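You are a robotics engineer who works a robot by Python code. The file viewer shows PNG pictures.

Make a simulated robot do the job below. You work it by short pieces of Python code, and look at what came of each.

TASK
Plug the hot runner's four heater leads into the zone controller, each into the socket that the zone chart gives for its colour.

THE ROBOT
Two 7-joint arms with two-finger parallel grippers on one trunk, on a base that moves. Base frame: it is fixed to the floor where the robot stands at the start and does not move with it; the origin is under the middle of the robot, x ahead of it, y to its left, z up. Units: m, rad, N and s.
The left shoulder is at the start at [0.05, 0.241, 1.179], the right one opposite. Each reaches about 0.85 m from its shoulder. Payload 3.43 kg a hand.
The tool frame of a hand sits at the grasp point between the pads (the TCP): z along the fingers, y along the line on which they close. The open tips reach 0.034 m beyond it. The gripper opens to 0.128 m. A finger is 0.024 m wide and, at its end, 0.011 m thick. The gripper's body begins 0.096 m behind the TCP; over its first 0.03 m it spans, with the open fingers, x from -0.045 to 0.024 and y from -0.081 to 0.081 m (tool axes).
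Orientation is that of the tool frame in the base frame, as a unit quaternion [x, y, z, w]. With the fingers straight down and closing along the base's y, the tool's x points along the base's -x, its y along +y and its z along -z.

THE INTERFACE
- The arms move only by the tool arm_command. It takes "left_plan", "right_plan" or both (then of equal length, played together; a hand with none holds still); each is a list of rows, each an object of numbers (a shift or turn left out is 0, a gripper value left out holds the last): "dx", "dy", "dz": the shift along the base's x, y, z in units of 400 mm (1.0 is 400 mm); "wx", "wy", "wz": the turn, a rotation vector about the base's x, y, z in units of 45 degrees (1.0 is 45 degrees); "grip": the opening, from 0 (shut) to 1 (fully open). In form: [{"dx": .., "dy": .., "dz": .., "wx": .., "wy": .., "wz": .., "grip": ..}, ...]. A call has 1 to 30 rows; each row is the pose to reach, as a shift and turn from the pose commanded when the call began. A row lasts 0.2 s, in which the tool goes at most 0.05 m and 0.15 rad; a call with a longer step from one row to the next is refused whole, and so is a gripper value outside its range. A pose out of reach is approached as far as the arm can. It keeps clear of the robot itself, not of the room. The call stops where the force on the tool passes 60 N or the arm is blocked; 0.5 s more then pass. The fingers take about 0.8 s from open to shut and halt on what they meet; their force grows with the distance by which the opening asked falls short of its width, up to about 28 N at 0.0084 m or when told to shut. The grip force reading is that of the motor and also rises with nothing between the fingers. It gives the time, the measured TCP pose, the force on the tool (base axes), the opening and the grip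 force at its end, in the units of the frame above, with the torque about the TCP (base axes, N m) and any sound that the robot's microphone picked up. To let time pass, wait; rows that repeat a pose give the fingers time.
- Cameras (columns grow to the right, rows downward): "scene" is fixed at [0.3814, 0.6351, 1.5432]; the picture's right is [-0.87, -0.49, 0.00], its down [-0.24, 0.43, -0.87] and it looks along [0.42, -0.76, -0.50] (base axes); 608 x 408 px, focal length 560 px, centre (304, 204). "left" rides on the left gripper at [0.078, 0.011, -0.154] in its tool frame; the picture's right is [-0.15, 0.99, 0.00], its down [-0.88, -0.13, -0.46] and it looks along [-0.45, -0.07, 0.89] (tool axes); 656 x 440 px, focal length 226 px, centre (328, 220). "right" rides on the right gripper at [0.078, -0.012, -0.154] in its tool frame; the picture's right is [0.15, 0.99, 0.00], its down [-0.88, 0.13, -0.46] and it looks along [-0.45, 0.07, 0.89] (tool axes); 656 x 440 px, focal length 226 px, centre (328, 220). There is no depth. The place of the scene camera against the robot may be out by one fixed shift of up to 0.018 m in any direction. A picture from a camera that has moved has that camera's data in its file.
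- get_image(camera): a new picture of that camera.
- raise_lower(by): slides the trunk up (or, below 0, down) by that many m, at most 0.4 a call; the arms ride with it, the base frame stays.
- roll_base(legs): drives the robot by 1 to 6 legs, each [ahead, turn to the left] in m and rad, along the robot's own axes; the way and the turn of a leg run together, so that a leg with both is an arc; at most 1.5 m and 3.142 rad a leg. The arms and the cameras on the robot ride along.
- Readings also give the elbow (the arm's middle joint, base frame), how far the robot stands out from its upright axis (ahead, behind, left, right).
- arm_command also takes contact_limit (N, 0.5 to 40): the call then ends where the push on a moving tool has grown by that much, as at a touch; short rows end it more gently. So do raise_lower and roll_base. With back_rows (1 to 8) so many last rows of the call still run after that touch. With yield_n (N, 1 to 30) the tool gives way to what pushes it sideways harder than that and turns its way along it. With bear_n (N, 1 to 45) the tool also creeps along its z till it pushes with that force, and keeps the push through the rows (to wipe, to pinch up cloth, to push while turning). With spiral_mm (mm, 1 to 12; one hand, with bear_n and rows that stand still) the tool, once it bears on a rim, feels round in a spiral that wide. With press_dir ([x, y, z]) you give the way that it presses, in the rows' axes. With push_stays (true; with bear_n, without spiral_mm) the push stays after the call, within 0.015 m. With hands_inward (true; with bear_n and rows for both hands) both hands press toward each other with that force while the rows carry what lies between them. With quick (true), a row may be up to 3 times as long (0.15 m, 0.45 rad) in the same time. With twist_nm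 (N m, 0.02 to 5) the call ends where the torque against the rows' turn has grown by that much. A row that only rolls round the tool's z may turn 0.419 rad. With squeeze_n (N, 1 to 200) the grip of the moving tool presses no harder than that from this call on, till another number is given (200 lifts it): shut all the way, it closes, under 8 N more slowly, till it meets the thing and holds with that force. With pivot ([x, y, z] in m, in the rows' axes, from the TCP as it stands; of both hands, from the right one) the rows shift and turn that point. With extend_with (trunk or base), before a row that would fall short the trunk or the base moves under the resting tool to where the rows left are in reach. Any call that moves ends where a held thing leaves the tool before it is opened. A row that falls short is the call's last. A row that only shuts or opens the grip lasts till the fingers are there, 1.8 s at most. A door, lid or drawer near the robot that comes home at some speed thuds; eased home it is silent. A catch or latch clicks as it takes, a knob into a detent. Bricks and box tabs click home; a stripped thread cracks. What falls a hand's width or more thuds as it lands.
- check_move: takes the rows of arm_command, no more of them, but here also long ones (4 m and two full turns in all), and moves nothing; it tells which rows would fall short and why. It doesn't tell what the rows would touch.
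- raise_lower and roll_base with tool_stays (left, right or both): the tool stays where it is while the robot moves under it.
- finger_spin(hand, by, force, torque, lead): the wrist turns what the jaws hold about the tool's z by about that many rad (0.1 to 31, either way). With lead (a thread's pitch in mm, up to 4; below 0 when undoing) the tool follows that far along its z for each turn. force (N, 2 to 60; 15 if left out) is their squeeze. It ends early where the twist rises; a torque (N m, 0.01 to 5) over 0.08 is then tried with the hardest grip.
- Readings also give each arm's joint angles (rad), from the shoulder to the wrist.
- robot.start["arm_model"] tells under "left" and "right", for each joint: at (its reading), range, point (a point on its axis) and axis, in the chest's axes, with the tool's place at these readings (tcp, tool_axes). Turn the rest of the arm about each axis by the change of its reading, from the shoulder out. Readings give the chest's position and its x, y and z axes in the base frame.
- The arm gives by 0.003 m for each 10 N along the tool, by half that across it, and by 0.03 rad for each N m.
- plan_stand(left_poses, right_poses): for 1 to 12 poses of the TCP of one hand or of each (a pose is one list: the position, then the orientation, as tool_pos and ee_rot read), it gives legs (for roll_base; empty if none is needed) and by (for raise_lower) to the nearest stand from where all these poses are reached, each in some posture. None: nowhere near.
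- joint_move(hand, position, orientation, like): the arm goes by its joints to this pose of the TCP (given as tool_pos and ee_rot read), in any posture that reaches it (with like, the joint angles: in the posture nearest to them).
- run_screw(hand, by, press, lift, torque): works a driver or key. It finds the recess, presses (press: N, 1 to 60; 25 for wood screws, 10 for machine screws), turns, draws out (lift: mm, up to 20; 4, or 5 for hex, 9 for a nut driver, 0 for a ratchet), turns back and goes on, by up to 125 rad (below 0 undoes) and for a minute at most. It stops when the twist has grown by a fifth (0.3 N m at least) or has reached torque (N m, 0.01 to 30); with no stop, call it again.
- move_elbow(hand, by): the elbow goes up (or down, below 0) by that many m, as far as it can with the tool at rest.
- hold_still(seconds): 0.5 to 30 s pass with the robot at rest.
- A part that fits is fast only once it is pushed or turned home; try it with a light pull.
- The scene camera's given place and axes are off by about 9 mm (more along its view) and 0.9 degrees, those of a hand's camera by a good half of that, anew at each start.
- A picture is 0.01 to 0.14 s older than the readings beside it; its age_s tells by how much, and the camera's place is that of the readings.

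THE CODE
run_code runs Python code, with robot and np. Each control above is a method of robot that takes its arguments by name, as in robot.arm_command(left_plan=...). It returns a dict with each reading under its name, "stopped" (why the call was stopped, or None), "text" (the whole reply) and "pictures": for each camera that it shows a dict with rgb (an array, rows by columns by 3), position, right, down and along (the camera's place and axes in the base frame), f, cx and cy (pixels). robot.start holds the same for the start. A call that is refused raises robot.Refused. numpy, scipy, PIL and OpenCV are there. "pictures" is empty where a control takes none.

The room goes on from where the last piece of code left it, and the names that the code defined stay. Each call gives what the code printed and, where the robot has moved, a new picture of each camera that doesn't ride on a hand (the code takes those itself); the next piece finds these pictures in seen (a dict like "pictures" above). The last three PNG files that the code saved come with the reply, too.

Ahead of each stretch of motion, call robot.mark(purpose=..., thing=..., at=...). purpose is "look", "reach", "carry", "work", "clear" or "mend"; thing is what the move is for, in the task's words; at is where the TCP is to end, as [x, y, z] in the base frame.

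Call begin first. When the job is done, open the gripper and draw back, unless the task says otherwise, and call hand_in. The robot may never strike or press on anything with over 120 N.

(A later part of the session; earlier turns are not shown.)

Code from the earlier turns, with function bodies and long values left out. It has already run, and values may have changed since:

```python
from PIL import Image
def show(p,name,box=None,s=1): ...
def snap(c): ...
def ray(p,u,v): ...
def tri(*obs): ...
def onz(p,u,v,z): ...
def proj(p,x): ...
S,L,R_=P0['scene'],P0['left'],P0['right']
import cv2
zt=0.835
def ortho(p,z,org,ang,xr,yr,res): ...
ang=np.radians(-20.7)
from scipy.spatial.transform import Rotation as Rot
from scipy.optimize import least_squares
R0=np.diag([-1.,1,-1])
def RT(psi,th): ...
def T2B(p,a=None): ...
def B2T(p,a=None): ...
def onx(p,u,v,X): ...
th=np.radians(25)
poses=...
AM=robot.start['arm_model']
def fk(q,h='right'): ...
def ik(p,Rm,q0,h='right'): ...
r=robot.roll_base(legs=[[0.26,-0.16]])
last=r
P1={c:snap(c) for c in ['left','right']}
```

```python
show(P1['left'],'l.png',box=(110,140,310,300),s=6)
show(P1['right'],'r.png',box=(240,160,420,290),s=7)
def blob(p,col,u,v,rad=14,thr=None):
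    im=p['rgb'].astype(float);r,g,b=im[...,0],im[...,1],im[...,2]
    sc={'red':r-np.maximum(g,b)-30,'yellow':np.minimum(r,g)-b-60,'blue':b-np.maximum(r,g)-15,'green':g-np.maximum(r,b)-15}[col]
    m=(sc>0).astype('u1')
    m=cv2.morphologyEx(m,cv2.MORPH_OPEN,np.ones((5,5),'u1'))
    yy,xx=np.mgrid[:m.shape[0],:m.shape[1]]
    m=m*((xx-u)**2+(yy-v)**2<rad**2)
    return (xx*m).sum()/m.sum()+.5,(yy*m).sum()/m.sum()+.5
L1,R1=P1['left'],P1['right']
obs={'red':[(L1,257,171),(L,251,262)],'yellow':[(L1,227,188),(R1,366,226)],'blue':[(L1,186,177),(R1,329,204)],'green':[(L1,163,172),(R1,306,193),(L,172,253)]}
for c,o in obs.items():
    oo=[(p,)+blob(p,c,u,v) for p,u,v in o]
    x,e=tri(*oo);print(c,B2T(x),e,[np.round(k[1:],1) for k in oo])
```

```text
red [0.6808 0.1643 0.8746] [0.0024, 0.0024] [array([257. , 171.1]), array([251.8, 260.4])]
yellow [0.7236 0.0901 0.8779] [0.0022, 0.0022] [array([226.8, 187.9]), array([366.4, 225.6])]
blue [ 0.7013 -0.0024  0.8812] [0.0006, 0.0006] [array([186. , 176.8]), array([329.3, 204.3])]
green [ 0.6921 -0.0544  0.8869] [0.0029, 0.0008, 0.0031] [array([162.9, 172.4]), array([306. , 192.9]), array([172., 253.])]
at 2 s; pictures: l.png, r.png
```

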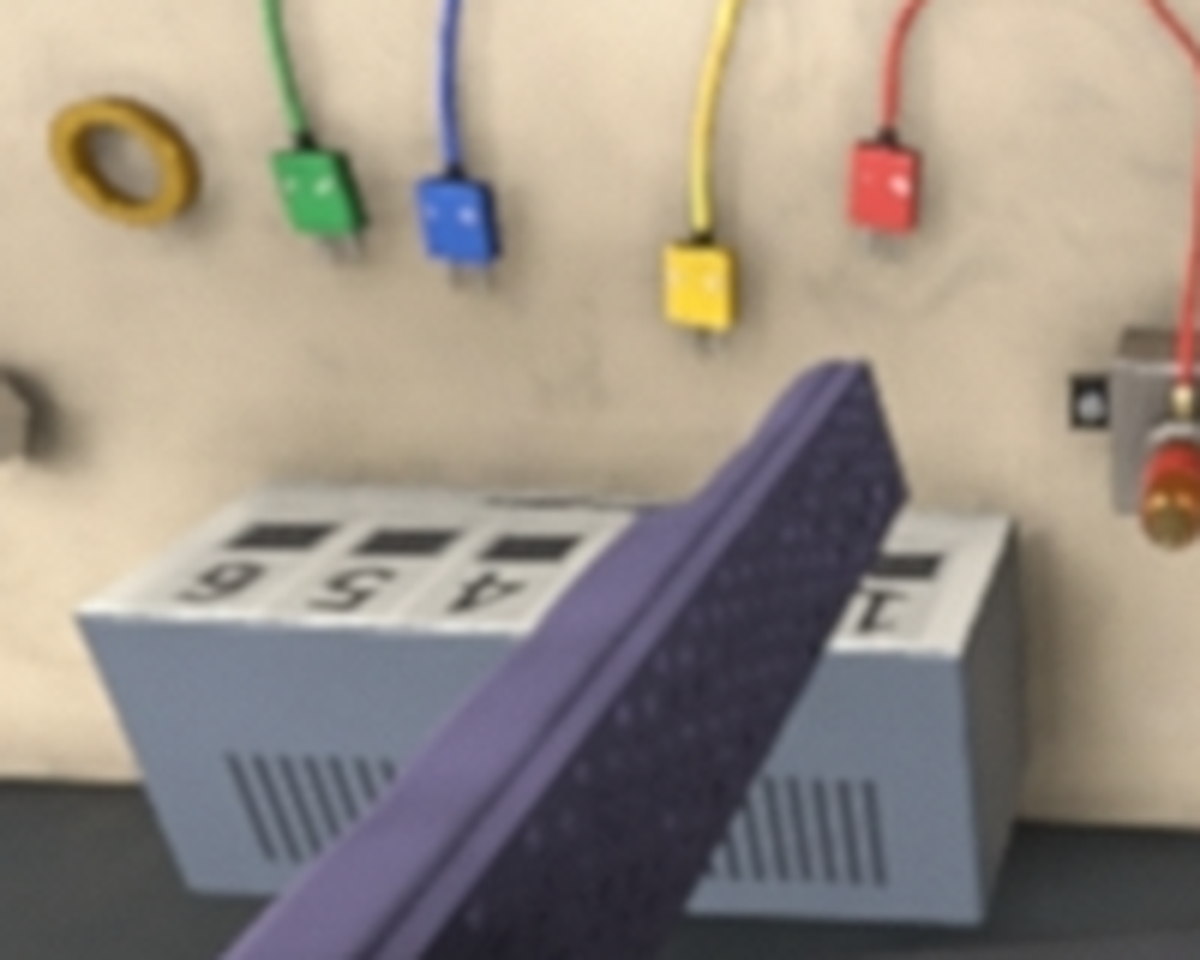

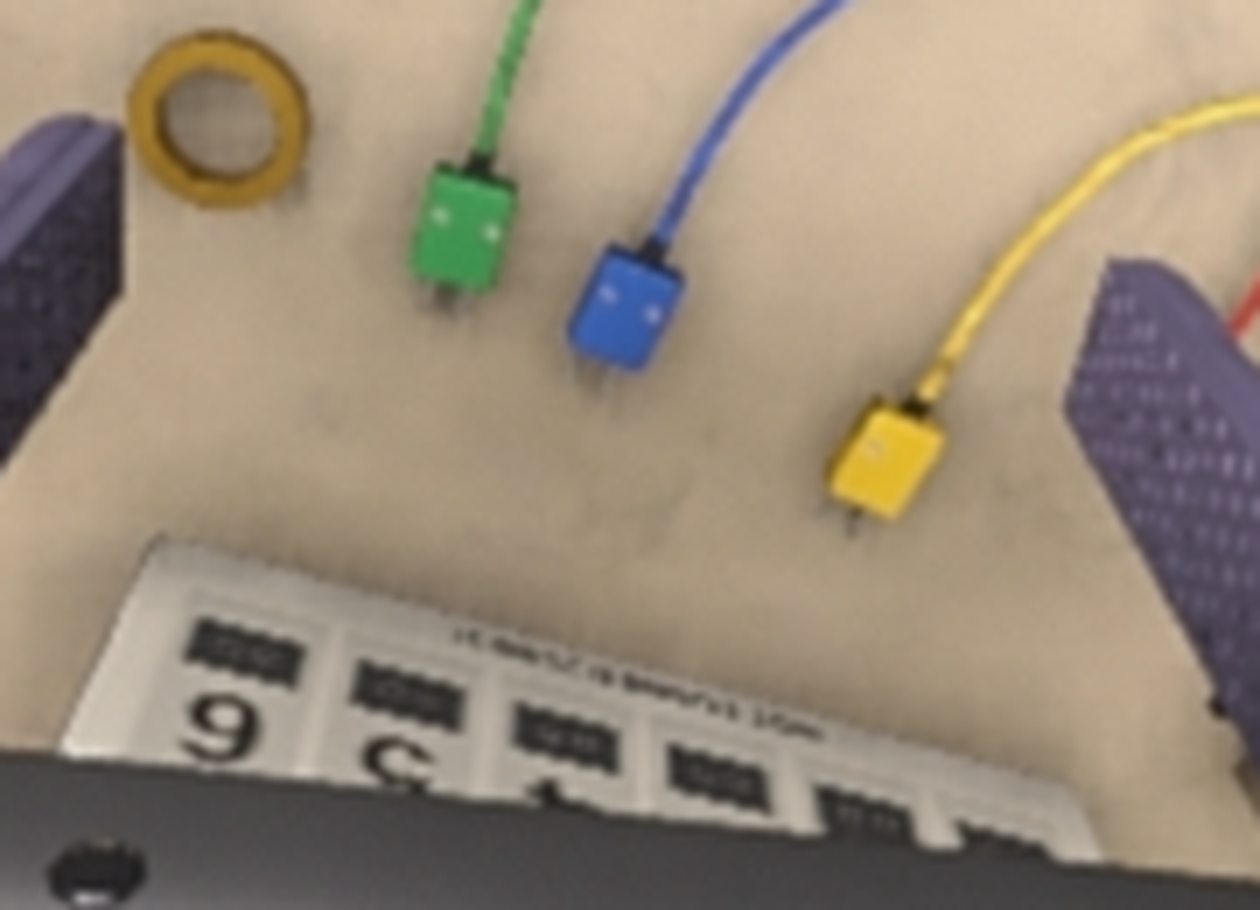

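```python
from scipy.spatial.transform import Slerp
from scipy.interpolate import PchipInterpolator
def pose(r=None,h='right'):
    r=last if r is None else r
    return np.array(r[h+'_tool_pos']),Rot.from_quat(r[h+'_ee_rot']).as_matrix()
def toolR(p,h='right'):
    # tool rotation from the camera axes (more digits than the quaternion)
    return np.array([p['right'],p['down'],p['along']]).T@CAMAX.T
def mkrows(p0,R0_,wps,R1,grip=None,g0=None,v=0.035,w=0.1,nmin=2,hold=0):
    pts=np.array([p0]+[np.array(x) for x in wps])
    d=np.r_[0,np.cumsum(np.linalg.norm(np.diff(pts,axis=0),axis=1)+1e-6)]
    f=PchipInterpolator(d/d[-1],pts) if len(pts)>2 else (lambda s: pts[0]+s*(pts[1]-pts[0]))
    rv=Rot.from_matrix(R1@R0_.T).as_rotvec()
    n=int(max(nmin,np.ceil(1.25*d[-1]/v),np.ceil(1.25*np.linalg.norm(rv)/w)))
    rows=[]
    for i in range(1,n+1):
        t=i/n;s=0.5*t+0.5*(3*t*t-2*t**3)
        dp=(f(s)-p0)/0.4;a=rv*s/(np.pi/4)
        row=dict(dx=float(dp[0]),dy=float(dp[1]),dz=float(dp[2]),wx=float(a[0]),wy=float(a[1]),wz=float(a[2]))
        if grip is not None: row['grip']=float(grip if g0 is None else g0+(grip-g0)*min(1,t*1.3))
        rows.append(row)
    return rows+[dict(rows[-1]) for _ in range(hold)]
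def brief(r):
    p,Rm=pose(r);z=B2T(Rm[:,2]);y=B2T(Rm[:,1])
    print('t',r['time_s'],'stop',r['stopped'],'T',B2T(p),'tilt %.2f yaw %.2f roll %.2f'%(np.degrees(np.arctan2(z[0],-z[2])),np.degrees(np.arctan2(-y[0],y[1])),np.degrees(np.arcsin(y[2]))),'F',B2T(r['right_wrist_force']).round(1),'M',B2T(r['right_moment']).round(2),'w',r['right_grip_width'],r['right_grasp_force'])
    for l in r['text'].split('\n'):
        if not l.startswith(('time_s','left_','right_','trunk','robot x','stands','chest')): print('   ',l)
def go(wpsT,R1,grip=None,g0=None,v=0.035,w=0.1,nmin=2,hold=0,**kw):
    global last
    p0,Rm=pose()
    rows=mkrows(p0,Rm,[T2B(x) for x in wpsT],R1,grip,g0,v,w,nmin,hold)
    last=robot.arm_command(right_plan=rows,**kw);brief(last);return last
views=[]
def look(name='r.png',box=None,s=2):
    r=robot.get_image(camera='right');p=r['pictures']['right'];p['r']=r if 'right_tool_pos' in r else last
    views.append(p);show(p,name,box,s);print('view',len(views)-1);return p
th=np.radians(25)
p0,Rm=pose();print(B2T(p0))
tgt=(0.63,0.15,0.99)
rows=mkrows(p0,Rm,[T2B(tgt)],RT(ang,th),0.4,1.0)
print(robot.check_move(right_plan=rows)['text'])
robot.mark(purpose="reach",thing="red heater lead's plug",at=T2B((0.665,0.163,0.90)).tolist())
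go([tgt],RT(ang,th),0.4,1.0)
V=look()
print(last['text'])
```

```text
[ 0.606  -0.0393  1.1493]
every row is in reach
t 4.4 stop None T [0.6298 0.1492 0.9895] tilt 24.79 yaw -0.09 roll -0.15 F [-0.4  0.  -0.6] M [ 0.   -0.03  0.  ] w 0.051 0.1
    right joints allow a turn about the tool's z of: [4.189, -1.92]
view 0
time_s: 4.4
left_tool_pos: [0.6844, 0.0967, 1.2571]
left_ee_rot: [0.079, 0.997, -0.001, 0.0]
left_wrist_force: [-0.3, -0.5, 0.1]
left_moment: [0.0, 0.01, -0.03]
left_grip_width: 0.128
left_grasp_force: 0.1
left_joint angles: [2.295, 0.614, -1.562, 1.501, -0.967, 2.009, -2.114]
left_elbow: [0.5679, 0.3398, 1.3561]
right_tool_pos: [0.6419, -0.0831, 0.9895]
right_ee_rot: [0.176, 0.961, -0.04, 0.211]
right_wrist_force: [-0.4, 0.2, -0.6]
right_moment: [-0.01, -0.03, 0.0]
right_grip_width: 0.051
right_grasp_force: 0.1
right_joint angles: [1.81, 0.159, -1.681, 2.028, -1.77, 1.611, -1.073]
right_elbow: [0.5631, -0.3462, 1.2503]
right joints allow a turn about the tool's z of: [4.189, -1.92]
trunk travel left (down, up): [-0.35, 0.051]
robot x, y, heading: [0.2662, -0.0176, -0.16]
stands out: [0.447, 0.28, 0.466, 0.33]
chest position: [0.2603, -0.0208, 1.1799]
chest axes: [[0.9875, -0.1577, 0.0], [0.1577, 0.9875, 0.0001], [0.0, -0.0001, 1.0]]
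at 4 s; pictures: scene, r.png
```

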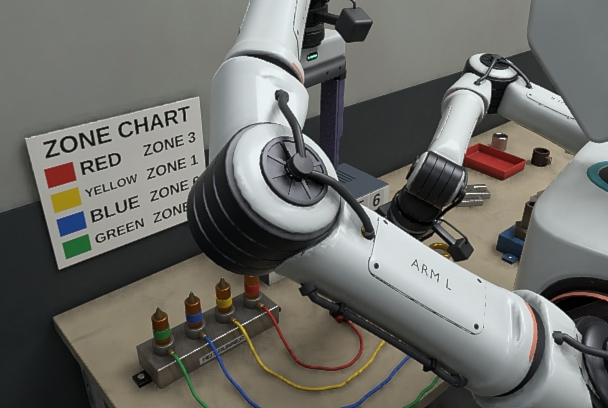

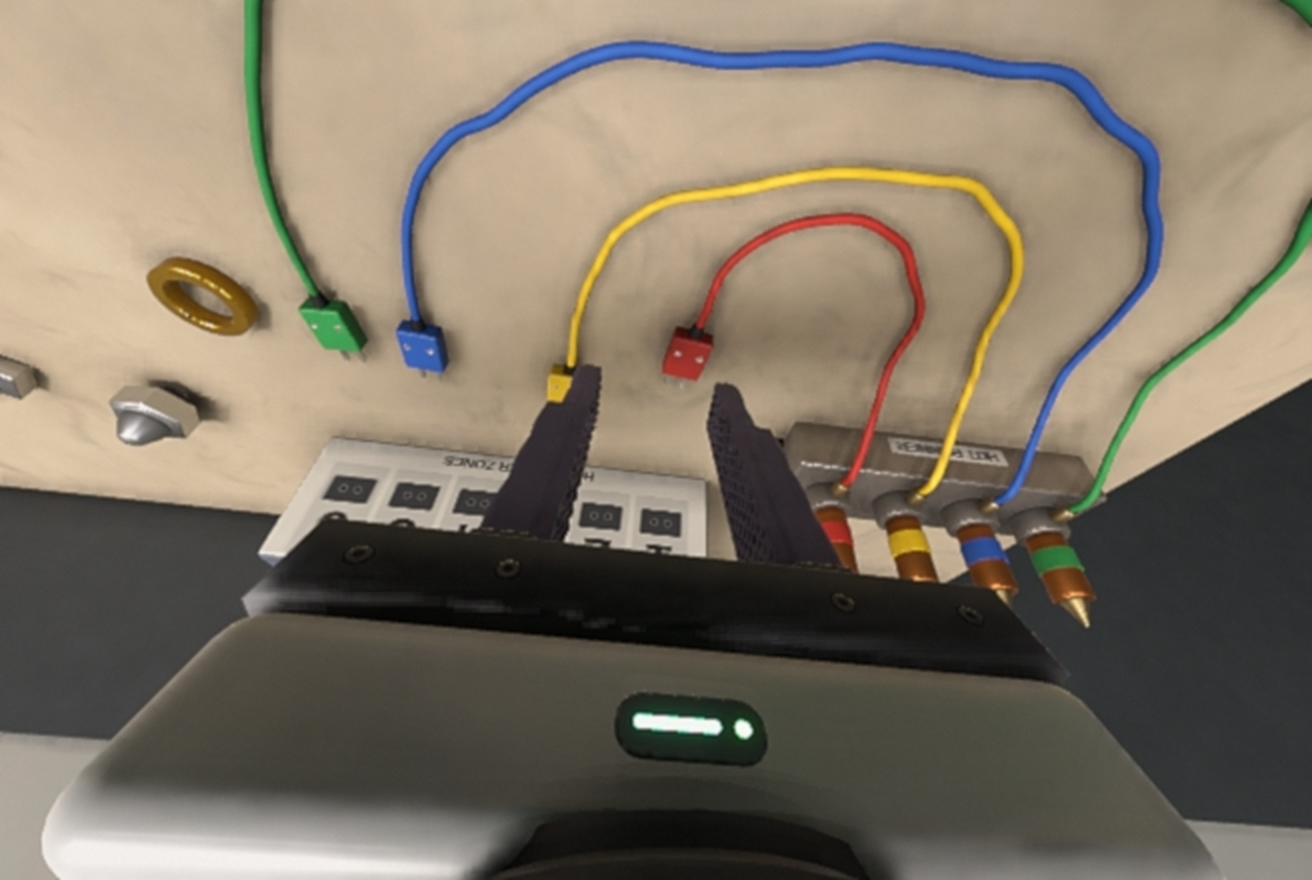

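```python
def zoom(p,box,s,name,pts=None,gam=1.0,lines=None):
    im=Image.fromarray(p['rgb']).crop(box).resize(((box[2]-box[0])*s,(box[3]-box[1])*s),Image.BICUBIC)
    a=np.array(im)
    if gam!=1: a=(255*(a/255.)**gam).astype('u1')
    a=a.copy()
    for u in range((box[0]//10+1)*10,box[2],10):
        x=(u-box[0])*s;cv2.line(a,(x,0),(x,8),(255,0,255),1);cv2.putText(a,str(u),(x-12,20),0,0.4,(255,0,255))
    for v in range((box[1]//10+1)*10,box[3],10):
        y=(v-box[1])*s;cv2.line(a,(0,y),(8,y),(255,0,255),1);cv2.putText(a,str(v),(10,y+4),0,0.4,(255,0,255))
    for q in (pts or []):
        cv2.drawMarker(a,(int(round((q[0]-box[0])*s-.5)),int(round((q[1]-box[1])*s-.5))),(0,255,255),cv2.MARKER_CROSS,9,1)
    for q0,q1 in (lines or []):
        cv2.line(a,tuple(int(round(((q0[i]-box[i])*s-.5)*16)) for i in (0,1)),tuple(int(round(((q1[i]-box[i])*s-.5)*16)) for i in (0,1)),(0,255,255),1,cv2.LINE_AA,4)
    Image.fromarray(a).save(name)
zoom(V,(270,150,390,280),8,'a.png',gam=0.7)
zoom(V,(120,135,260,285),7,'b.png',gam=0.7)
zoom(R1,(225,165,435,235),6,'c.png',gam=0.7)
print({k:v for k,v in V.items() if k not in('rgb','r')}); print(V['r'].keys())
```

```text
{'position': array([ 0.5129, -0.046 ,  1.0969]), 'right': array([ 0.2246,  0.9722, -0.0653]), 'down': array([ 0.6164, -0.0898,  0.7823]), 'along': array([ 0.7548, -0.216 , -0.6194]), 'f': 225.6, 'cx': 328.0, 'cy': 220.0, 'age_s': 0.034}
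dict_keys(['stopped', 'text', 'time_s', 'left_tool_pos', 'left_ee_rot', 'left_wrist_force', 'left_moment', 'left_grip_width', 'left_grasp_force', 'left_joint angles', 'left_elbow', 'right_tool_pos', 'right_ee_rot', 'right_wrist_force', 'right_moment', 'right_grip_width', 'right_grasp_force', 'right_joint angles', 'right_elbow', "right joints allow a turn about the tool's z of", 'trunk travel left (down, up)', 'robot x, y, heading', 'stands out', 'chest position', 'chest axes', 'pictures'])
at 4 s; pictures: a.png, b.png, c.png
```

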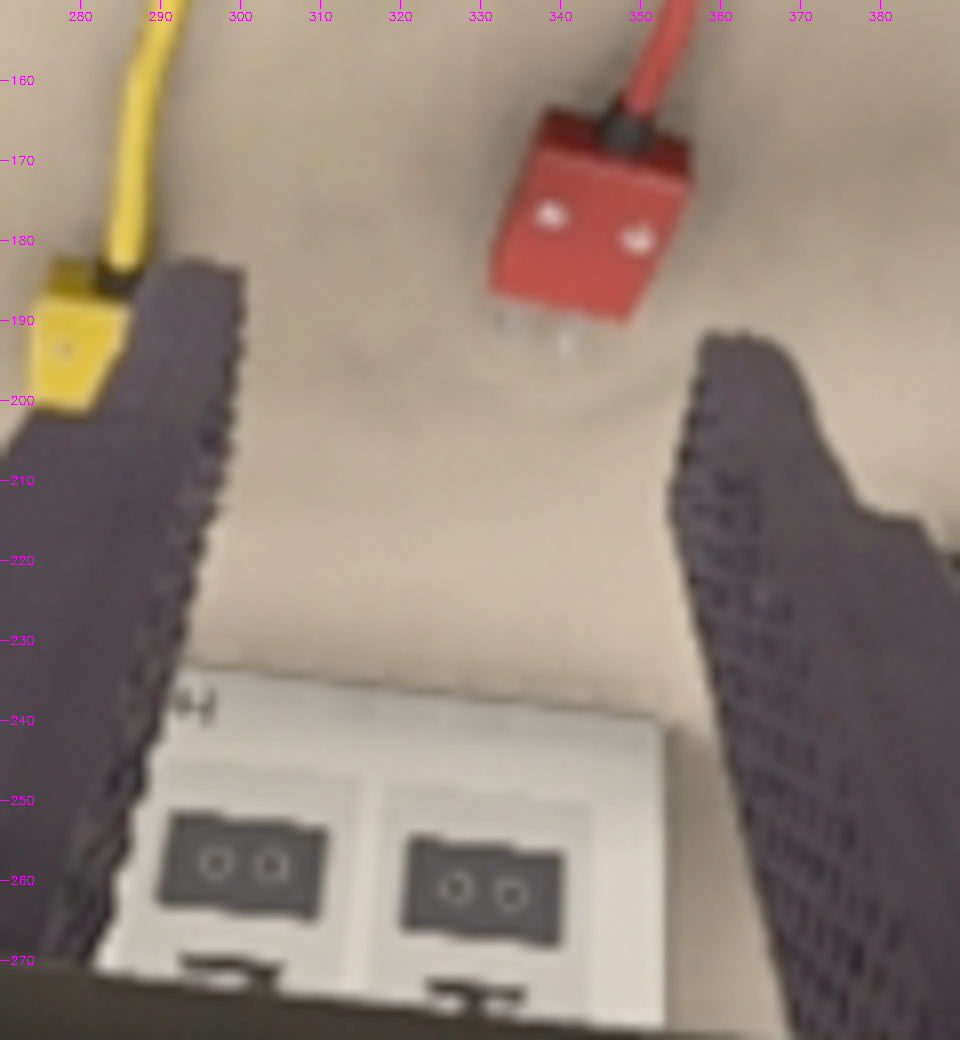

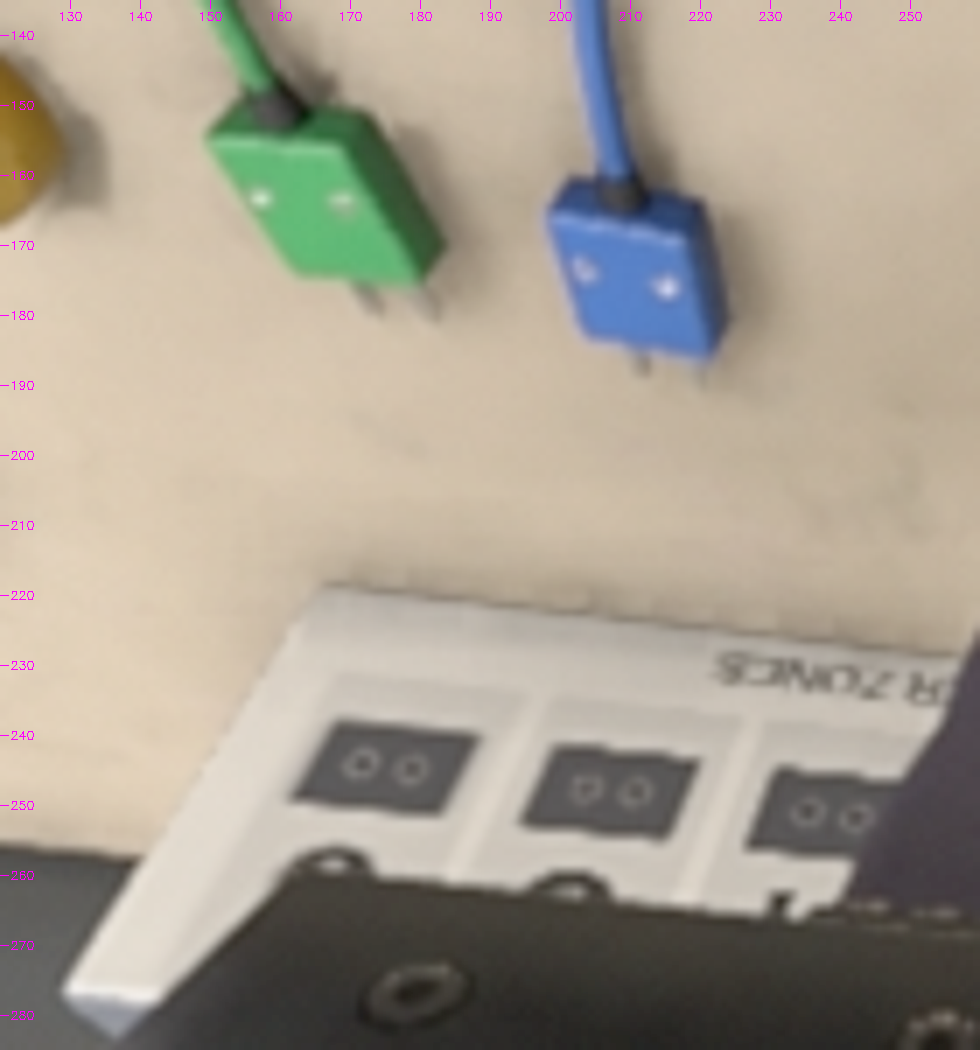

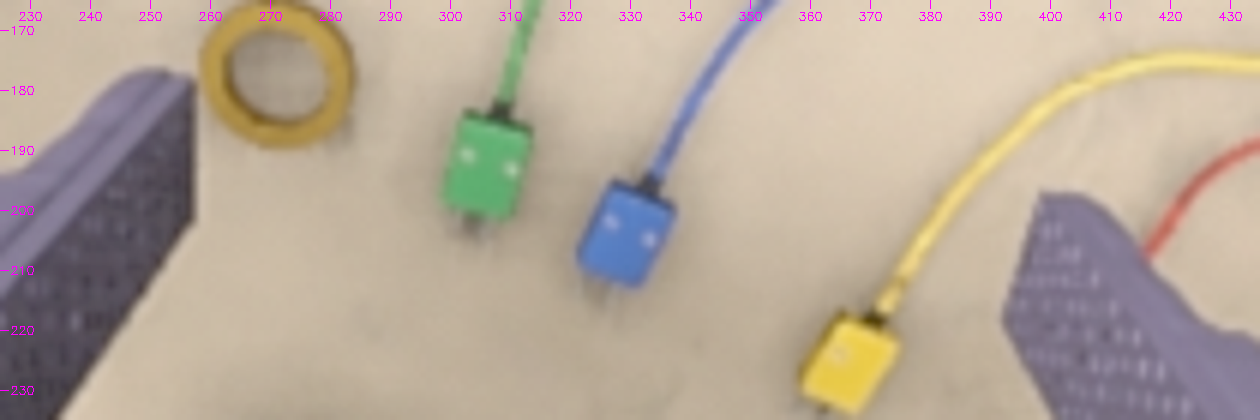

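```python
# nominal camera mounts
def mount(p,h):
    r=p.get('r',None)
    tp,tR=pose(r,h)
    return tR.T@(p['position']-tp),tR.T@np.array([p['right'],p['down'],p['along']]).T
# accurate nominal axes: average over the three views
ms=[]
for p,r in ((R_,robot.start),(V,V['r'])):
    tp,tR=pose(r);ms.append((tR.T@(p['position']-tp),tR.T@np.array([p['right'],p['down'],p['along']]).T))
    print(ms[-1])
```

```text
(array([ 0.0753, -0.012 , -0.1528]), array([[ 0.144 , -0.8817, -0.4494],
       [ 0.9896,  0.1283,  0.0655],
       [-0.0001, -0.4541,  0.891 ]]))
(array([ 0.0764, -0.0114, -0.1536]), array([[ 0.1489, -0.8803, -0.4505],
       [ 0.9888,  0.1328,  0.0676],
       [ 0.0003, -0.4555,  0.8902]]))
at 4 s; pictures: none, as the robot has not moved
```

```python
MP=np.array([0.077,-0.012,-0.1537]);MR=Rot.from_matrix(np.array([[0.1464,-0.8805,-0.451],[0.9892,0.1302,0.0667],[0,-0.4559,0.890]])).as_matrix()
def camR(p): return Rot.from_matrix(np.array([p['right'],p['down'],p['along']]).T).as_matrix()
VW={'S':(S,'scene'),'L1':(L1,'left'),'R1':(R1,'right'),'V0':(V,'right')}
OB=[]  # view, feature, u, v, sigma
def add(view,org,s,d,sig=0.4):
    for k,(x,y) in d.items(): OB.append((view,k,org[0]+x/s,org[1]+y/s,sig))
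add('V0',(270,150),8,{'red.sR':(550,214),'red.sL':(637,239),'red.tRR':(535,147),'red.tRL':(694,181),'red.tFR':(488,291),'red.tFL':(627,323),'red.bRR':(548,106),'red.bRL':(692,142),'yellow.sR':(66,349),
 'c.h2R':(216,862),'c.h2L':(272,866),'c.h1R':(456,887),'c.h1L':(511,893),'c.BL':(666,719)})
add('V0',(270,150),8,{'f.RR.0.051':(245,268),'f.LR.0.051':(702,333),'f.LF.0.051':(667,500)},0.7)
add('V0',(120,135),7,{'green.sR':(261,198),'green.sL':(344,202),'green.tRR':(205,137),'green.tRL':(337,145),'green.tFR':(298,275),'green.tFL':(420,286),'green.bRL':(367,110),'green.bFL':(446,243),
 'blue.sR':(584,269),'blue.sL':(667,287),'blue.tRR':(546,211),'blue.tRL':(683,236),'blue.tFR':(583,338),'blue.tFL':(712,364),
 'c.h6R':(362,763),'c.h6L':(411,769),'c.h5R':(586,788),'c.h5L':(635,792),'c.h4R':(808,811),'c.h4L':(856,817),'c.BR':(325,585),'c.TR':(62,992)})
add('R1',(225,165),6,{'green.sR':(467,154),'green.sL':(512,169),'blue.sR':(611,222),'blue.sL':(650,239),'yellow.sR':(838,353)})
add('R1',(225,165),6,{'f.RR.0.128':(196,78),'f.RF.0.128':(196,220),'f.LR.0.128':(1042,192),'f.LF.0.128':(1001,318)},0.7)
add('R1',(240,160),7,{'c.BR':(158,535),'c.h6C':(245,652),'c.h5C':(408,694),'c.h4C':(567,737),'c.h3C':(718,776),'c.h2C':(865,818)},0.5)
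add('L1',(110,140),6,{'c.TR':(77,610),'c.TL':(962,657),'c.BL':(1015,517),'c.h6C':(283,536),'c.h5C':(405,542),'c.h4C':(532,548),'green.sR':(290,184),'green.sL':(323,186),'blue.sL':(467,215),'red.sL':(901,184),'yellow.sL':(713,283),'yellow.tFR':(667,325),'yellow.tFL':(730,333)},0.5)
add('S',(250,170),7,{'c.TL':(128,478),'c.TR':(975,103),'c.BL':(135,808),'c.BR':(950,398),'c.h1C':(245,615),'c.h2C':(385,547),'c.h3C':(517,484),'c.h4C':(644,423),'c.h5C':(764,365),'c.h6C':(878,309)},0.5)
add('S',(310,240),8,{'red.sL':(227,587),'red.sR':(276,567),'yellow.sL':(331,351),'yellow.sR':(380,330),'blue.sL':(662,240),'blue.sR':(707,224),'yellow.tFL':(262,325),'yellow.tFR':(345,285),'yellow.tRR':(425,355),'yellow.tRL':(345,392)},0.5)
PR={'zt':(0.865,1),'cX':(0.83,1),'cY':(0.04,1),'cyaw':(0,1),'pitch':(0.05,1),'hs':(0.047,1),'hsp':(0.011,1),'cW':(0.33,1),'cH':(0.11,1),
 'pL':(0.033,1),'pW':(0.025,1),'pH':(0.012,1),'sx':(-0.003,1),'sy':(0.008,1),'fa':(0.012,0.003),'fz':(0.034,0.0005),'fo':(0,0.001),'pinL':(0.014,0.005)}
for c,(x,y) in dict(red=(0.68,0.163),yellow=(0.724,0.09),blue=(0.70,0),green=(0.695,-0.055)).items():
    PR[c+'X']=(x,1);PR[c+'Y']=(y,1);PR[c+'A']=(0,1)
for cam,sp,sr in (('scene',0.008,0.012),('left',0.004,0.006),('right',0.004,0.006)):
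    for i in range(3): PR[f'{cam}p{i}']=(0,sp);PR[f'{cam}r{i}']=(0,sr)
def Rz(a): c,s=np.cos(a),np.sin(a);return np.array([[c,-s,0],[s,c,0],[0,0,1.]])
def plugpt(n,q):
    if n[0]=='s': return np.array([q['sx'],q['sy']*(1 if n[1]=='L' else -1),q['pH']/2+0.0003])
    if n[0]=='p': return np.array([q['pL']/2+q['pinL'],q['hsp']/2*(1 if n[1]=='L' else -1),0])
    return np.array([q['pL']/2*(1 if n[1]=='F' else -1),q['pW']/2*(1 if n[2]=='L' else -1),q['pH']/2*(1 if n[0]=='t' else -1)])
def featT(k,q):
    o,n=k.split('.',1)
    if o=='c':
        if n[0]=='h': l=[0,(3.5-int(n[1]))*q['pitch']+{'L':.5,'R':-.5,'C':0}[n[2]]*q['hsp'],q['hs']]
        else: l=[0,q['cW']/2*(1 if n[1]=='L' else -1),q['cH']*(n[0]=='T')]
        return np.array([q['cX'],q['cY'],q['zt']])+Rz(q['cyaw'])@l
    return np.array([q[o+'X'],q[o+'Y'],q['zt']+q['pH']/2])+Rz(q[o+'A'])@plugpt(n,q)
def campose(p,cam,q,vn=None):
    Rc=camR(p);dp=np.array([q[f'{cam}p{i}'] for i in range(3)]);dr=np.array([q[f'{cam}r{i}'] for i in range(3)])
    pos=p['position']+Rc@dp;Rc=Rc@Rot.from_rotvec(dr).as_matrix()
    if vn and vn+'p0' in q:
        pos=pos+[q[f'{vn}p{i}'] for i in range(3)];Rc=Rot.from_rotvec([q[f'{vn}r{i}'] for i in range(3)]).as_matrix()@Rc
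    return pos,Rc
def truemount(q):
    dp=np.array([q[f'rightp{i}'] for i in range(3)]);dr=np.array([q[f'rightr{i}'] for i in range(3)])
    return MP+MR@dp,MR@Rot.from_rotvec(dr).as_matrix()
def pj(p,pos,Rc,x):
    c=Rc.T@(x-pos);return np.array([p['cx']+p['f']*c[0]/c[2],p['cy']+p['f']*c[1]/c[2]])
RA=Rz(ang)
def predict(vn,k,q,cp=None):
    p,cam=VW[vn]
    if k[0:2]=='f.':
        n=k[2:4];w=float(k[5:])
        x=np.array([q['fa']*(1 if n[1]=='R' else -1),(w/2+q['fo'])*(1 if n[0]=='L' else -1),q['fz']])
        return pj(p,*truemount(q),x)
    pos,Rc=cp or campose(p,cam,q,vn)
    return pj(p,pos,Rc,RA@featT(k,q))
def BA(verbose=True):
    global Q
    for vn,(p,cam) in VW.items():
        if cam!='scene':
            for i in range(3): PR.setdefault(f'{vn}p{i}',(0,0.0005));PR.setdefault(f'{vn}r{i}',(0,0.0015))
    ks=list(PR);m=np.array([PR[k][0] for k in ks]);sg=np.array([PR[k][1] for k in ks])
    def f(x):
        q=dict(zip(ks,x));cp={vn:campose(p,cam,q,vn) for vn,(p,cam) in VW.items()}
        return np.r_[np.concatenate([(predict(vn,k,q,cp[vn])-[u,v])/s for vn,k,u,v,s in OB]),(x-m)/sg]
    x0=np.array([globals().get('Q',{}).get(k,PR[k][0]) for k in ks],float)
    r=least_squares(f,x0,loss='soft_l1',f_scale=2,x_scale=0.001)
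    Q=dict(zip(ks,r.x));sd=np.sqrt(np.diag(np.linalg.inv(r.jac.T@r.jac)))
    if verbose:
        print(' '.join(f'{k}={v:.4f}({s*1000:.1f})' for k,v,s in zip(ks,r.x,sd) if not any(k.startswith(vn+c) for vn in VW for c in 'pr')))
        res=r.fun[:2*len(OB)].reshape(-1,2);print('rms',np.sqrt((res**2).mean()))
        for o,e in zip(OB,res):
            if np.abs(e).max()>2: print(o[:2],e*o[4])
BA()
print(truemount(Q))
```

```text
zt=0.8791(1.8) cX=0.8293(1.8) cY=0.0500(1.0) cyaw=0.0090(4.5) pitch=0.0504(0.2) hs=0.0473(0.5) hsp=0.0112(0.4) cW=0.3275(1.6) cH=0.1065(0.8) pL=0.0309(0.4) pW=0.0235(0.3) pH=0.0103(0.4) sx=-0.0036(0.3) sy=0.0072(0.2) fa=0.0112(0.3) fz=0.0340(0.5) fo=0.0009(0.5) pinL=0.0140(5.0) redX=0.6800(1.5) redY=0.1698(0.7) redA=-0.1254(13.5) yellowX=0.7251(1.6) yellowY=0.0931(0.8) yellowA=-0.1147(25.6) blueX=0.7046(1.5) blueY=0.0000(0.9) blueA=-0.0828(14.4) greenX=0.6961(1.5) greenY=-0.0524(1.1) greenA=0.0787(12.7) scenep0=0.0021(4.8) scener0=0.0041(4.2) scenep1=-0.0048(4.6) scener1=0.0066(4.4) scenep2=0.0128(5.1) scener2=-0.0068(3.9) leftp0=-0.0007(2.4) leftr0=-0.0036(4.5) leftp1=-0.0015(2.8) leftr1=-0.0003(4.2) leftp2=0.0026(2.9) leftr2=-0.0077(4.1) rightp0=0.0008(0.7) rightr0=-0.0099(3.8) rightp1=0.0014(0.9) rightr1=-0.0009(3.2) rightp2=-0.0088(1.9) rightr2=0.0093(2.7)
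rms 0.6528640094160653
('V0', 'red.tRR') [0.9975 0.0894]
('V0', 'green.bFL') [0.2137 0.8093]
(array([ 0.0799, -0.0116, -0.1621]), array([[ 0.1378, -0.8772, -0.4599],
       [ 0.9905,  0.1204,  0.0671],
       [-0.0035, -0.4647,  0.8855]]))
at 4 s; pictures: none, as the robot has not moved
```

```python
th=np.radians(18)
def grasp_pose(c,th,back=0.003,clear=0.0012):
    A=Q[c+'A'];Rm=RT(A,th) # in T frame
    tip=np.array([Q[c+'X'],Q[c+'Y'],Q['zt']+clear+0.012*np.sin(th)])+Rz(A)@[-back,0,0]
    return tip-Rm[:,2]*0.034,Rm
g,Rg=grasp_pose('red',th);print(g)
pre=g-Rg[:,2]*0.03
go([pre],RA@Rg,0.33,v=0.03)
V=look()
VW['V1']=(V,'right')
def overlay(vn,keys,box,s,name,gam=0.7):
    zoom(VW[vn][0],box,s,name,[predict(vn,k,Q) for k in keys],gam)
def pk(c): return [c+'.'+n for n in ('sR','sL','tRR','tRL','tFR','tFL','bRR','bRL','pL','pR')]
ck=[f'c.h{i}{s}' for i in range(1,7) for s in 'LR']+['c.BL','c.BR','c.TL','c.TR']
zoom(V,(270,150,400,280),8,'a.png',gam=0.7)
overlay('V1',pk('red')+pk('yellow')+pk('blue')+pk('green')+ck,(90,130,400,300),4,'b.png')
```

```text
[0.6666 0.1715 0.9164]
t 5.5 stop None T [0.6599 0.1737 0.9461] tilt 17.99 yaw -7.30 roll 0.13 F [0.5 0.2 0.7] M [ 0.01 -0.01 -0.05] w 0.0419 0.0
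    right joints allow a turn about the tool's z of: [4.189, -1.745]
view 1
at 5 s; pictures: scene, r.png, a.png, b.png
```

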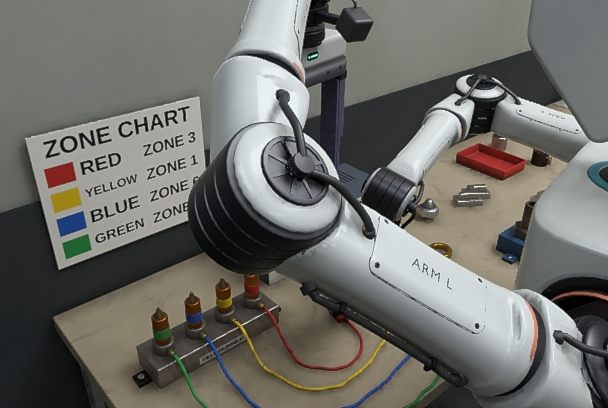

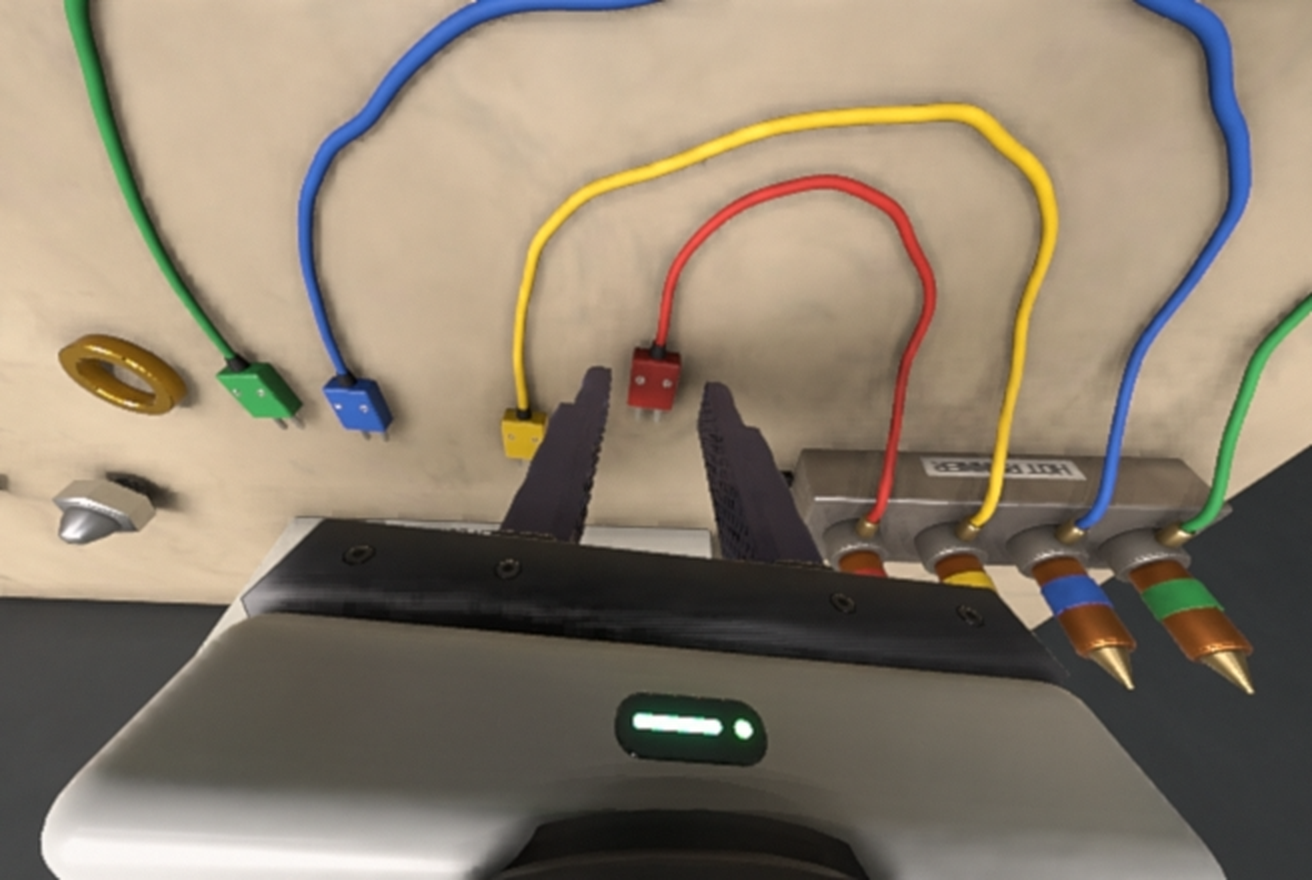

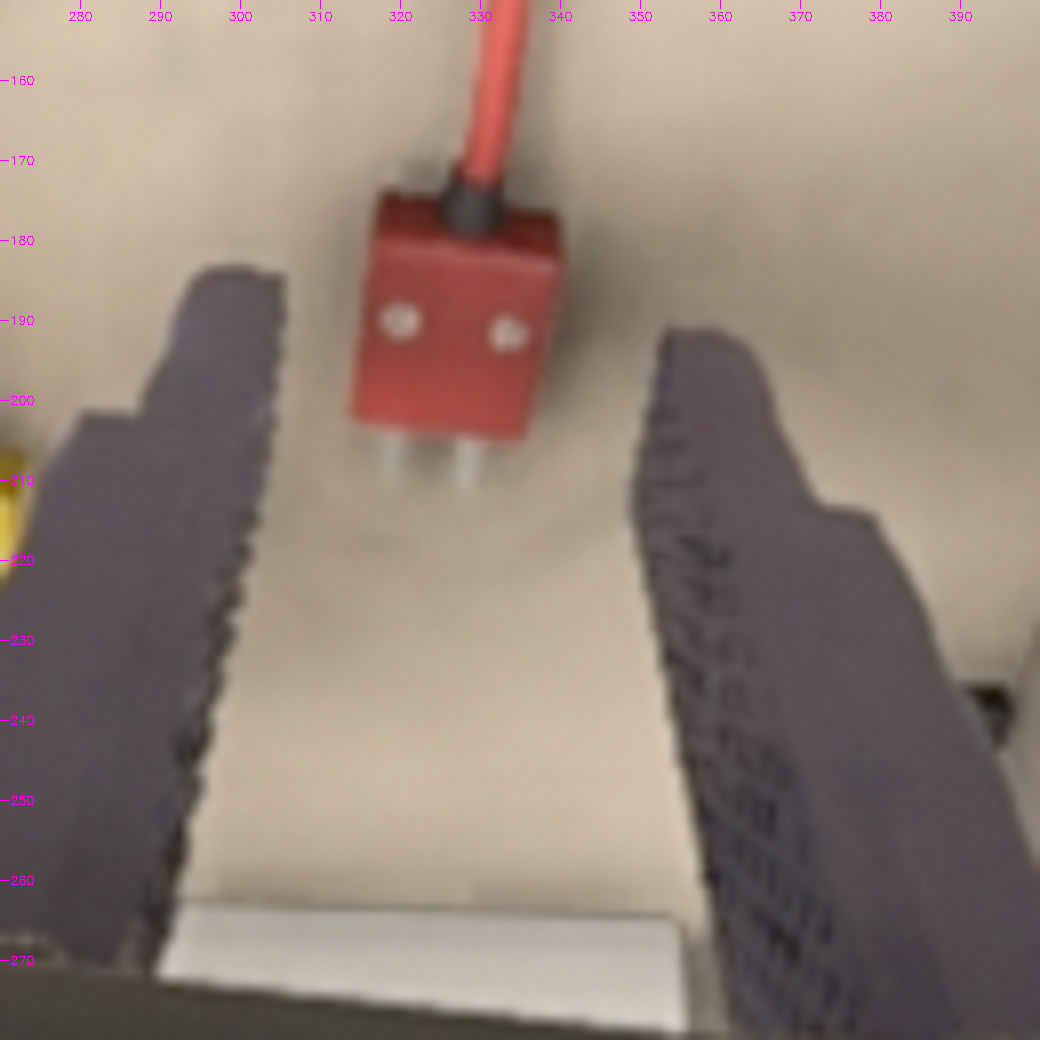

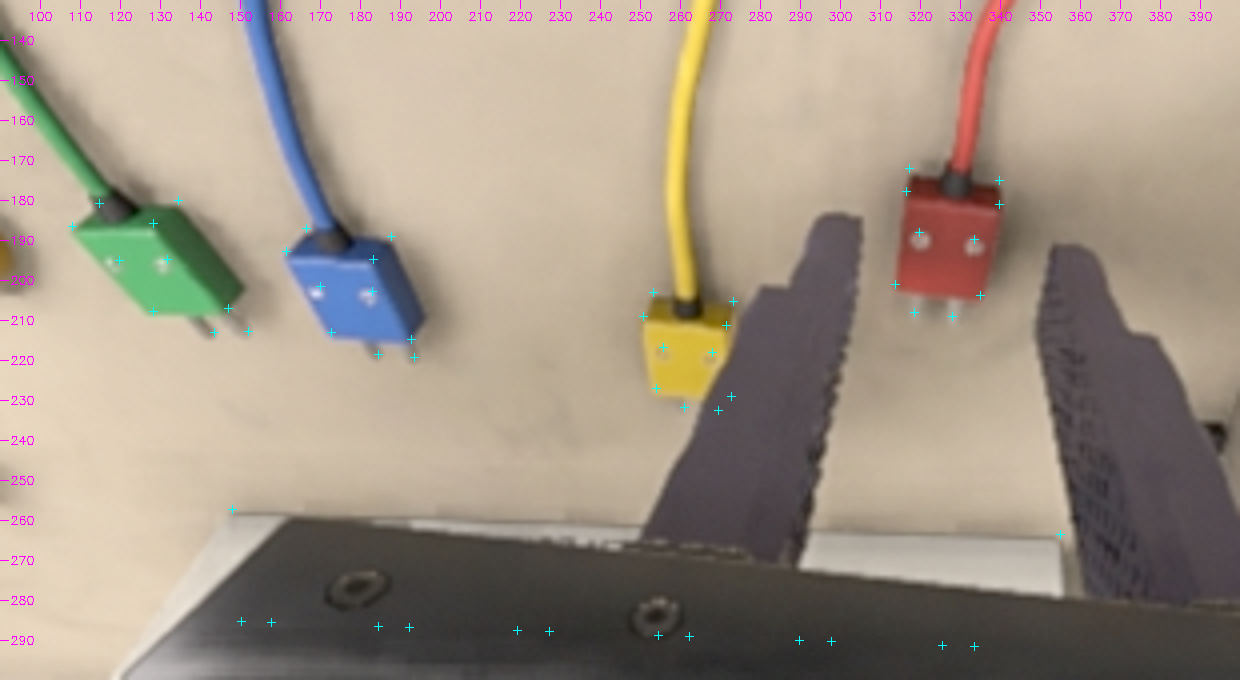

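```python
add('V1',(270,150),8,{'red.sR':(400,321),'red.sL':(508,333),'red.tRR':(373,238),'red.tRL':(563,261),'red.tFR':(351,419),'red.tFL':(526,440),'red.bRR':(380,191),'red.bRL':(559,213),'c.BL':(683,916)},0.35)
add('V1',(270,150),8,{'red.pR':(390,484),'red.pL':(467,492),'f.RR.0.042':(287,274),'f.LR.0.042':(665,329),'f.LF.0.042':(630,500)},0.7)
add('V1',(90,130),4,{'green.sR':(113,264),'green.sL':(162,265),'blue.sR':(317,293),'blue.sL':(368,297),'yellow.sR':(662,353),'yellow.sL':(710,359),'c.BR':(230,513),'yellow.tFR':(655,395),'yellow.tRR':(642,322),'green.tRR':(72,231),'green.tFL':(225,316),'blue.tFL':(408,345),'blue.tRR':(285,258)},0.5)
BA()
print(truemount(Q))
def toolpose(p,vn=None):
    pos,Rc=campose(p,'right',Q,vn);mp,mr=truemount(Q);Rt=Rc@mr.T
    return RA.T@(pos-Rt@mp),RA.T@Rt
for vn in ('V0','V1'):
    p=VW[vn][0];print(vn,toolpose(p)[0],toolpose(p,vn)[0],B2T(pose(p['r'])[0]),fk(p['r']['right_joint angles'])[0])
    tp,tR=pose(p['r']);print(tR.T@(p['position']-tp),Rot.from_matrix(tR.T@camR(p)@MR.T).as_rotvec())
print(grasp_pose('red',th))
```

```text
zt=0.8801(1.5) cX=0.8293(1.5) cY=0.0504(0.9) cyaw=0.0097(4.1) pitch=0.0503(0.2) hs=0.0474(0.4) hsp=0.0112(0.4) cW=0.3269(1.4) cH=0.1064(0.7) pL=0.0307(0.3) pW=0.0234(0.2) pH=0.0103(0.3) sx=-0.0036(0.2) sy=0.0071(0.1) fa=0.0112(0.3) fz=0.0340(0.5) fo=0.0007(0.4) pinL=0.0155(0.8) redX=0.6804(1.2) redY=0.1699(0.5) redA=-0.1206(7.6) yellowX=0.7256(1.3) yellowY=0.0931(0.6) yellowA=-0.1085(17.8) blueX=0.7051(1.2) blueY=0.0004(0.8) blueA=-0.0855(13.1) greenX=0.6965(1.2) greenY=-0.0518(1.0) greenA=0.0748(11.4) scenep0=0.0023(4.7) scener0=0.0042(4.1) scenep1=-0.0053(4.6) scener1=0.0063(4.4) scenep2=0.0145(4.8) scener2=-0.0071(3.7) leftp0=-0.0010(2.3) leftr0=-0.0041(4.5) leftp1=-0.0013(2.7) leftr1=-0.0002(4.2) leftp2=0.0029(2.8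) leftr2=-0.0081(3.9) rightp0=0.0005(0.6) rightr0=-0.0124(3.4) rightp1=0.0008(0.8) rightr1=0.0000(2.8) rightp2=-0.0080(1.7) rightr2=0.0090(2.5)
rms 0.6500849905885079
('V0', 'red.tRR') [1.0148 0.269 ]
(array([ 0.08  , -0.0119, -0.1612]), array([[ 0.1385, -0.8761, -0.4619],
       [ 0.9904,  0.1205,  0.0683],
       [-0.0042, -0.4669,  0.8843]]))
V0 [0.6304 0.1499 0.9896] [0.6303 0.1499 0.9899] [0.6298 0.1492 0.9895] [ 0.3877 -0.0001 -0.1892]
[ 0.0764 -0.0114 -0.1536] [ 0.0004  0.0004 -0.0027]
V1 [0.6585 0.1735 0.9465] [0.6582 0.1734 0.9457] [0.6599 0.1737 0.9461] [ 0.42    0.0169 -0.2331]
[ 0.0783 -0.0123 -0.1545] [ 0.0007 -0.0005 -0.0005]
(array([0.667 , 0.1715, 0.9174]), array([[-0.9441,  0.1204,  0.3068],
       [ 0.1145,  0.9927, -0.0372],
       [-0.309 ,  0.    , -0.9511]]))
at 5 s; pictures: none, as the robot has not moved
```

```python
def cur():
    p=snap('right');return toolpose(p)
def goT(wps,R1,grip=None,g0=None,v=0.035,w=0.1,nmin=2,hold=0,extra=None,**kw):
    global last
    p0,Rm=cur()
    R1=Rm if R1 is None else R1
    rows=mkrows(RA@p0,RA@Rm,[RA@np.array(x) for x in wps],RA@R1,grip,g0,v,w,nmin,hold)
    if extra: rows+=extra(rows[-1])
    last=robot.arm_command(right_plan=rows,**kw);brief(last)
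    p,Rm=cur();print('  cam-derived',p,'rot err deg',np.degrees(Rot.from_matrix(Rm@R1.T).as_rotvec()).round(2),'pos err mm',((p-wps[-1])*1000).round(1))
    return last
g,Rg=grasp_pose('red',th)
robot.mark(purpose="reach",thing="red heater lead's plug",at=T2B(g).tolist())
goT([g+[0,0,0.006],g-[0,0,0.003]],Rg,v=0.01,contact_limit=3)
V=look(box=(270,150,400,280),s=8)
```

```text
t 7.6 stop stopped in row 5 (right hand): the force on the tool changed by as much as was asked; the commanded pose now lies on the row's line, as far along as the tool got T [0.6677 0.1728 0.917 ] tilt 17.99 yaw -6.69 roll 0.03 F [ 0.2 -0.2 -0.8] M [0.01 0.   0.  ] w 0.042 0.0
    right joints allow a turn about the tool's z of: [4.363, -1.92]
    stopped in row 5 (right hand): the force on the tool changed by as much as was asked; the commanded pose now lies on the row's line, as far along as the tool got
  cam-derived [0.6665 0.1716 0.9151] rot err deg [ 0.13 -0.04  0.26] pos err mm [-0.5  0.1  0.7]
view 2
at 8 s; pictures: scene, r.png
```

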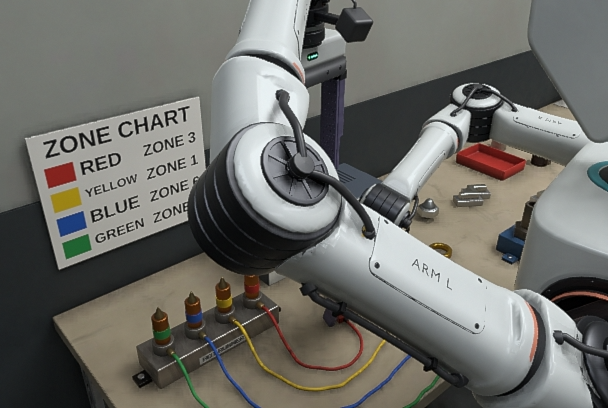

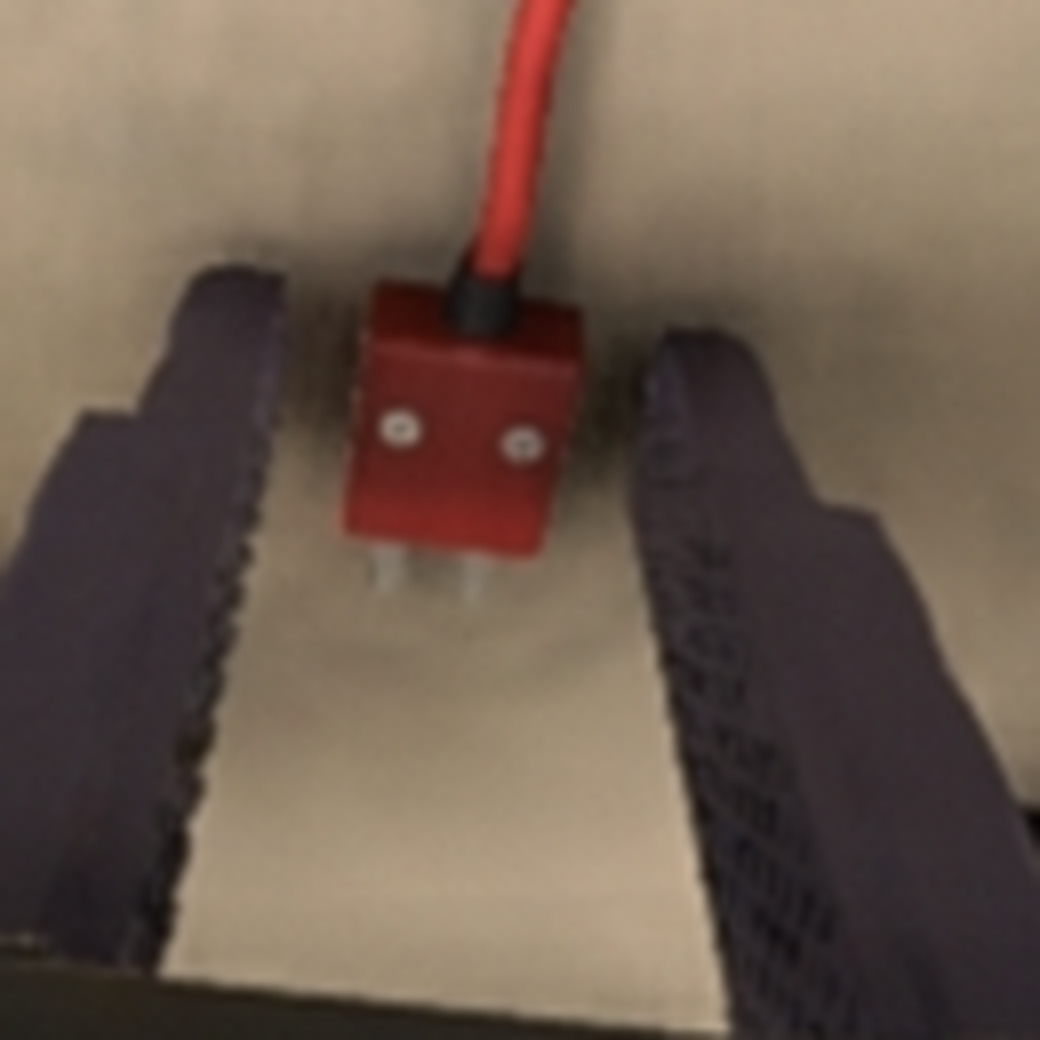

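```python
VW['V2']=(V,'right')
add('V2',(270,150),8,{'red.sR':(399,428),'red.sL':(522,444),'red.tRR':(367,340),'red.tRL':(582,368),'red.tFR':(343,534),'red.tFL':(541,558),'red.bRR':(377,281),'red.bRL':(582,308)},0.35)
last=robot.arm_command(right_plan=[dict(dz=0.0006/0.4,grip=0.24),dict(dz=0.0006/0.4,grip=0.0)]);brief(last)
print(cur()[0])
V=look(box=(270,150,400,280),s=8)
BA()
```

```text
t 8.8 stop None T [0.6677 0.1714 0.917 ] tilt 18.00 yaw -6.58 roll 0.01 F [-1.   0.1 -0.4] M [ 0.   -0.03  0.  ] w 0.0242 27.9
    right joints allow a turn about the tool's z of: [4.363, -1.92]
[0.6657 0.1715 0.9155]
view 3
zt=0.8799(1.5) cX=0.8293(1.5) cY=0.0504(0.9) cyaw=0.0099(4.1) pitch=0.0503(0.2) hs=0.0474(0.4) hsp=0.0112(0.4) cW=0.3271(1.4) cH=0.1064(0.7) pL=0.0305(0.3) pW=0.0235(0.2) pH=0.0104(0.3) sx=-0.0035(0.2) sy=0.0071(0.1) fa=0.0112(0.3) fz=0.0340(0.5) fo=0.0007(0.4) pinL=0.0157(0.8) redX=0.6803(1.2) redY=0.1700(0.4) redA=-0.1186(6.2) yellowX=0.7255(1.2) yellowY=0.0932(0.6) yellowA=-0.1066(17.8) blueX=0.7050(1.2) blueY=0.0004(0.8) blueA=-0.0843(13.1) greenX=0.6964(1.2) greenY=-0.0518(1.0) greenA=0.0771(11.4) scenep0=0.0021(4.7) scener0=0.0040(4.1) scenep1=-0.0054(4.6) scener1=0.0064(4.3) scenep2=0.0142(4.7) scener2=-0.0074(3.6) leftp0=-0.0009(2.3) leftr0=-0.0040(4.5) leftp1=-0.0014(2.7) leftr1=-0.0002(4.2) leftp2=0.0028(2.8) leftr2=-0.0083(3.9) rightp0=0.0005(0.6) rightr0=-0.0123(3.2) rightp1=0.0008(0.8) rightr1=-0.0000(2.7) rightp2=-0.0081(1.6) rightr2=0.0089(2.5)
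rms 0.6457708660695202
('V0', 'red.tRR') [0.932  0.2903]
('V0', 'green.tRR') [-0.8291 -0.1431]
at 9 s; pictures: scene, r.png
```

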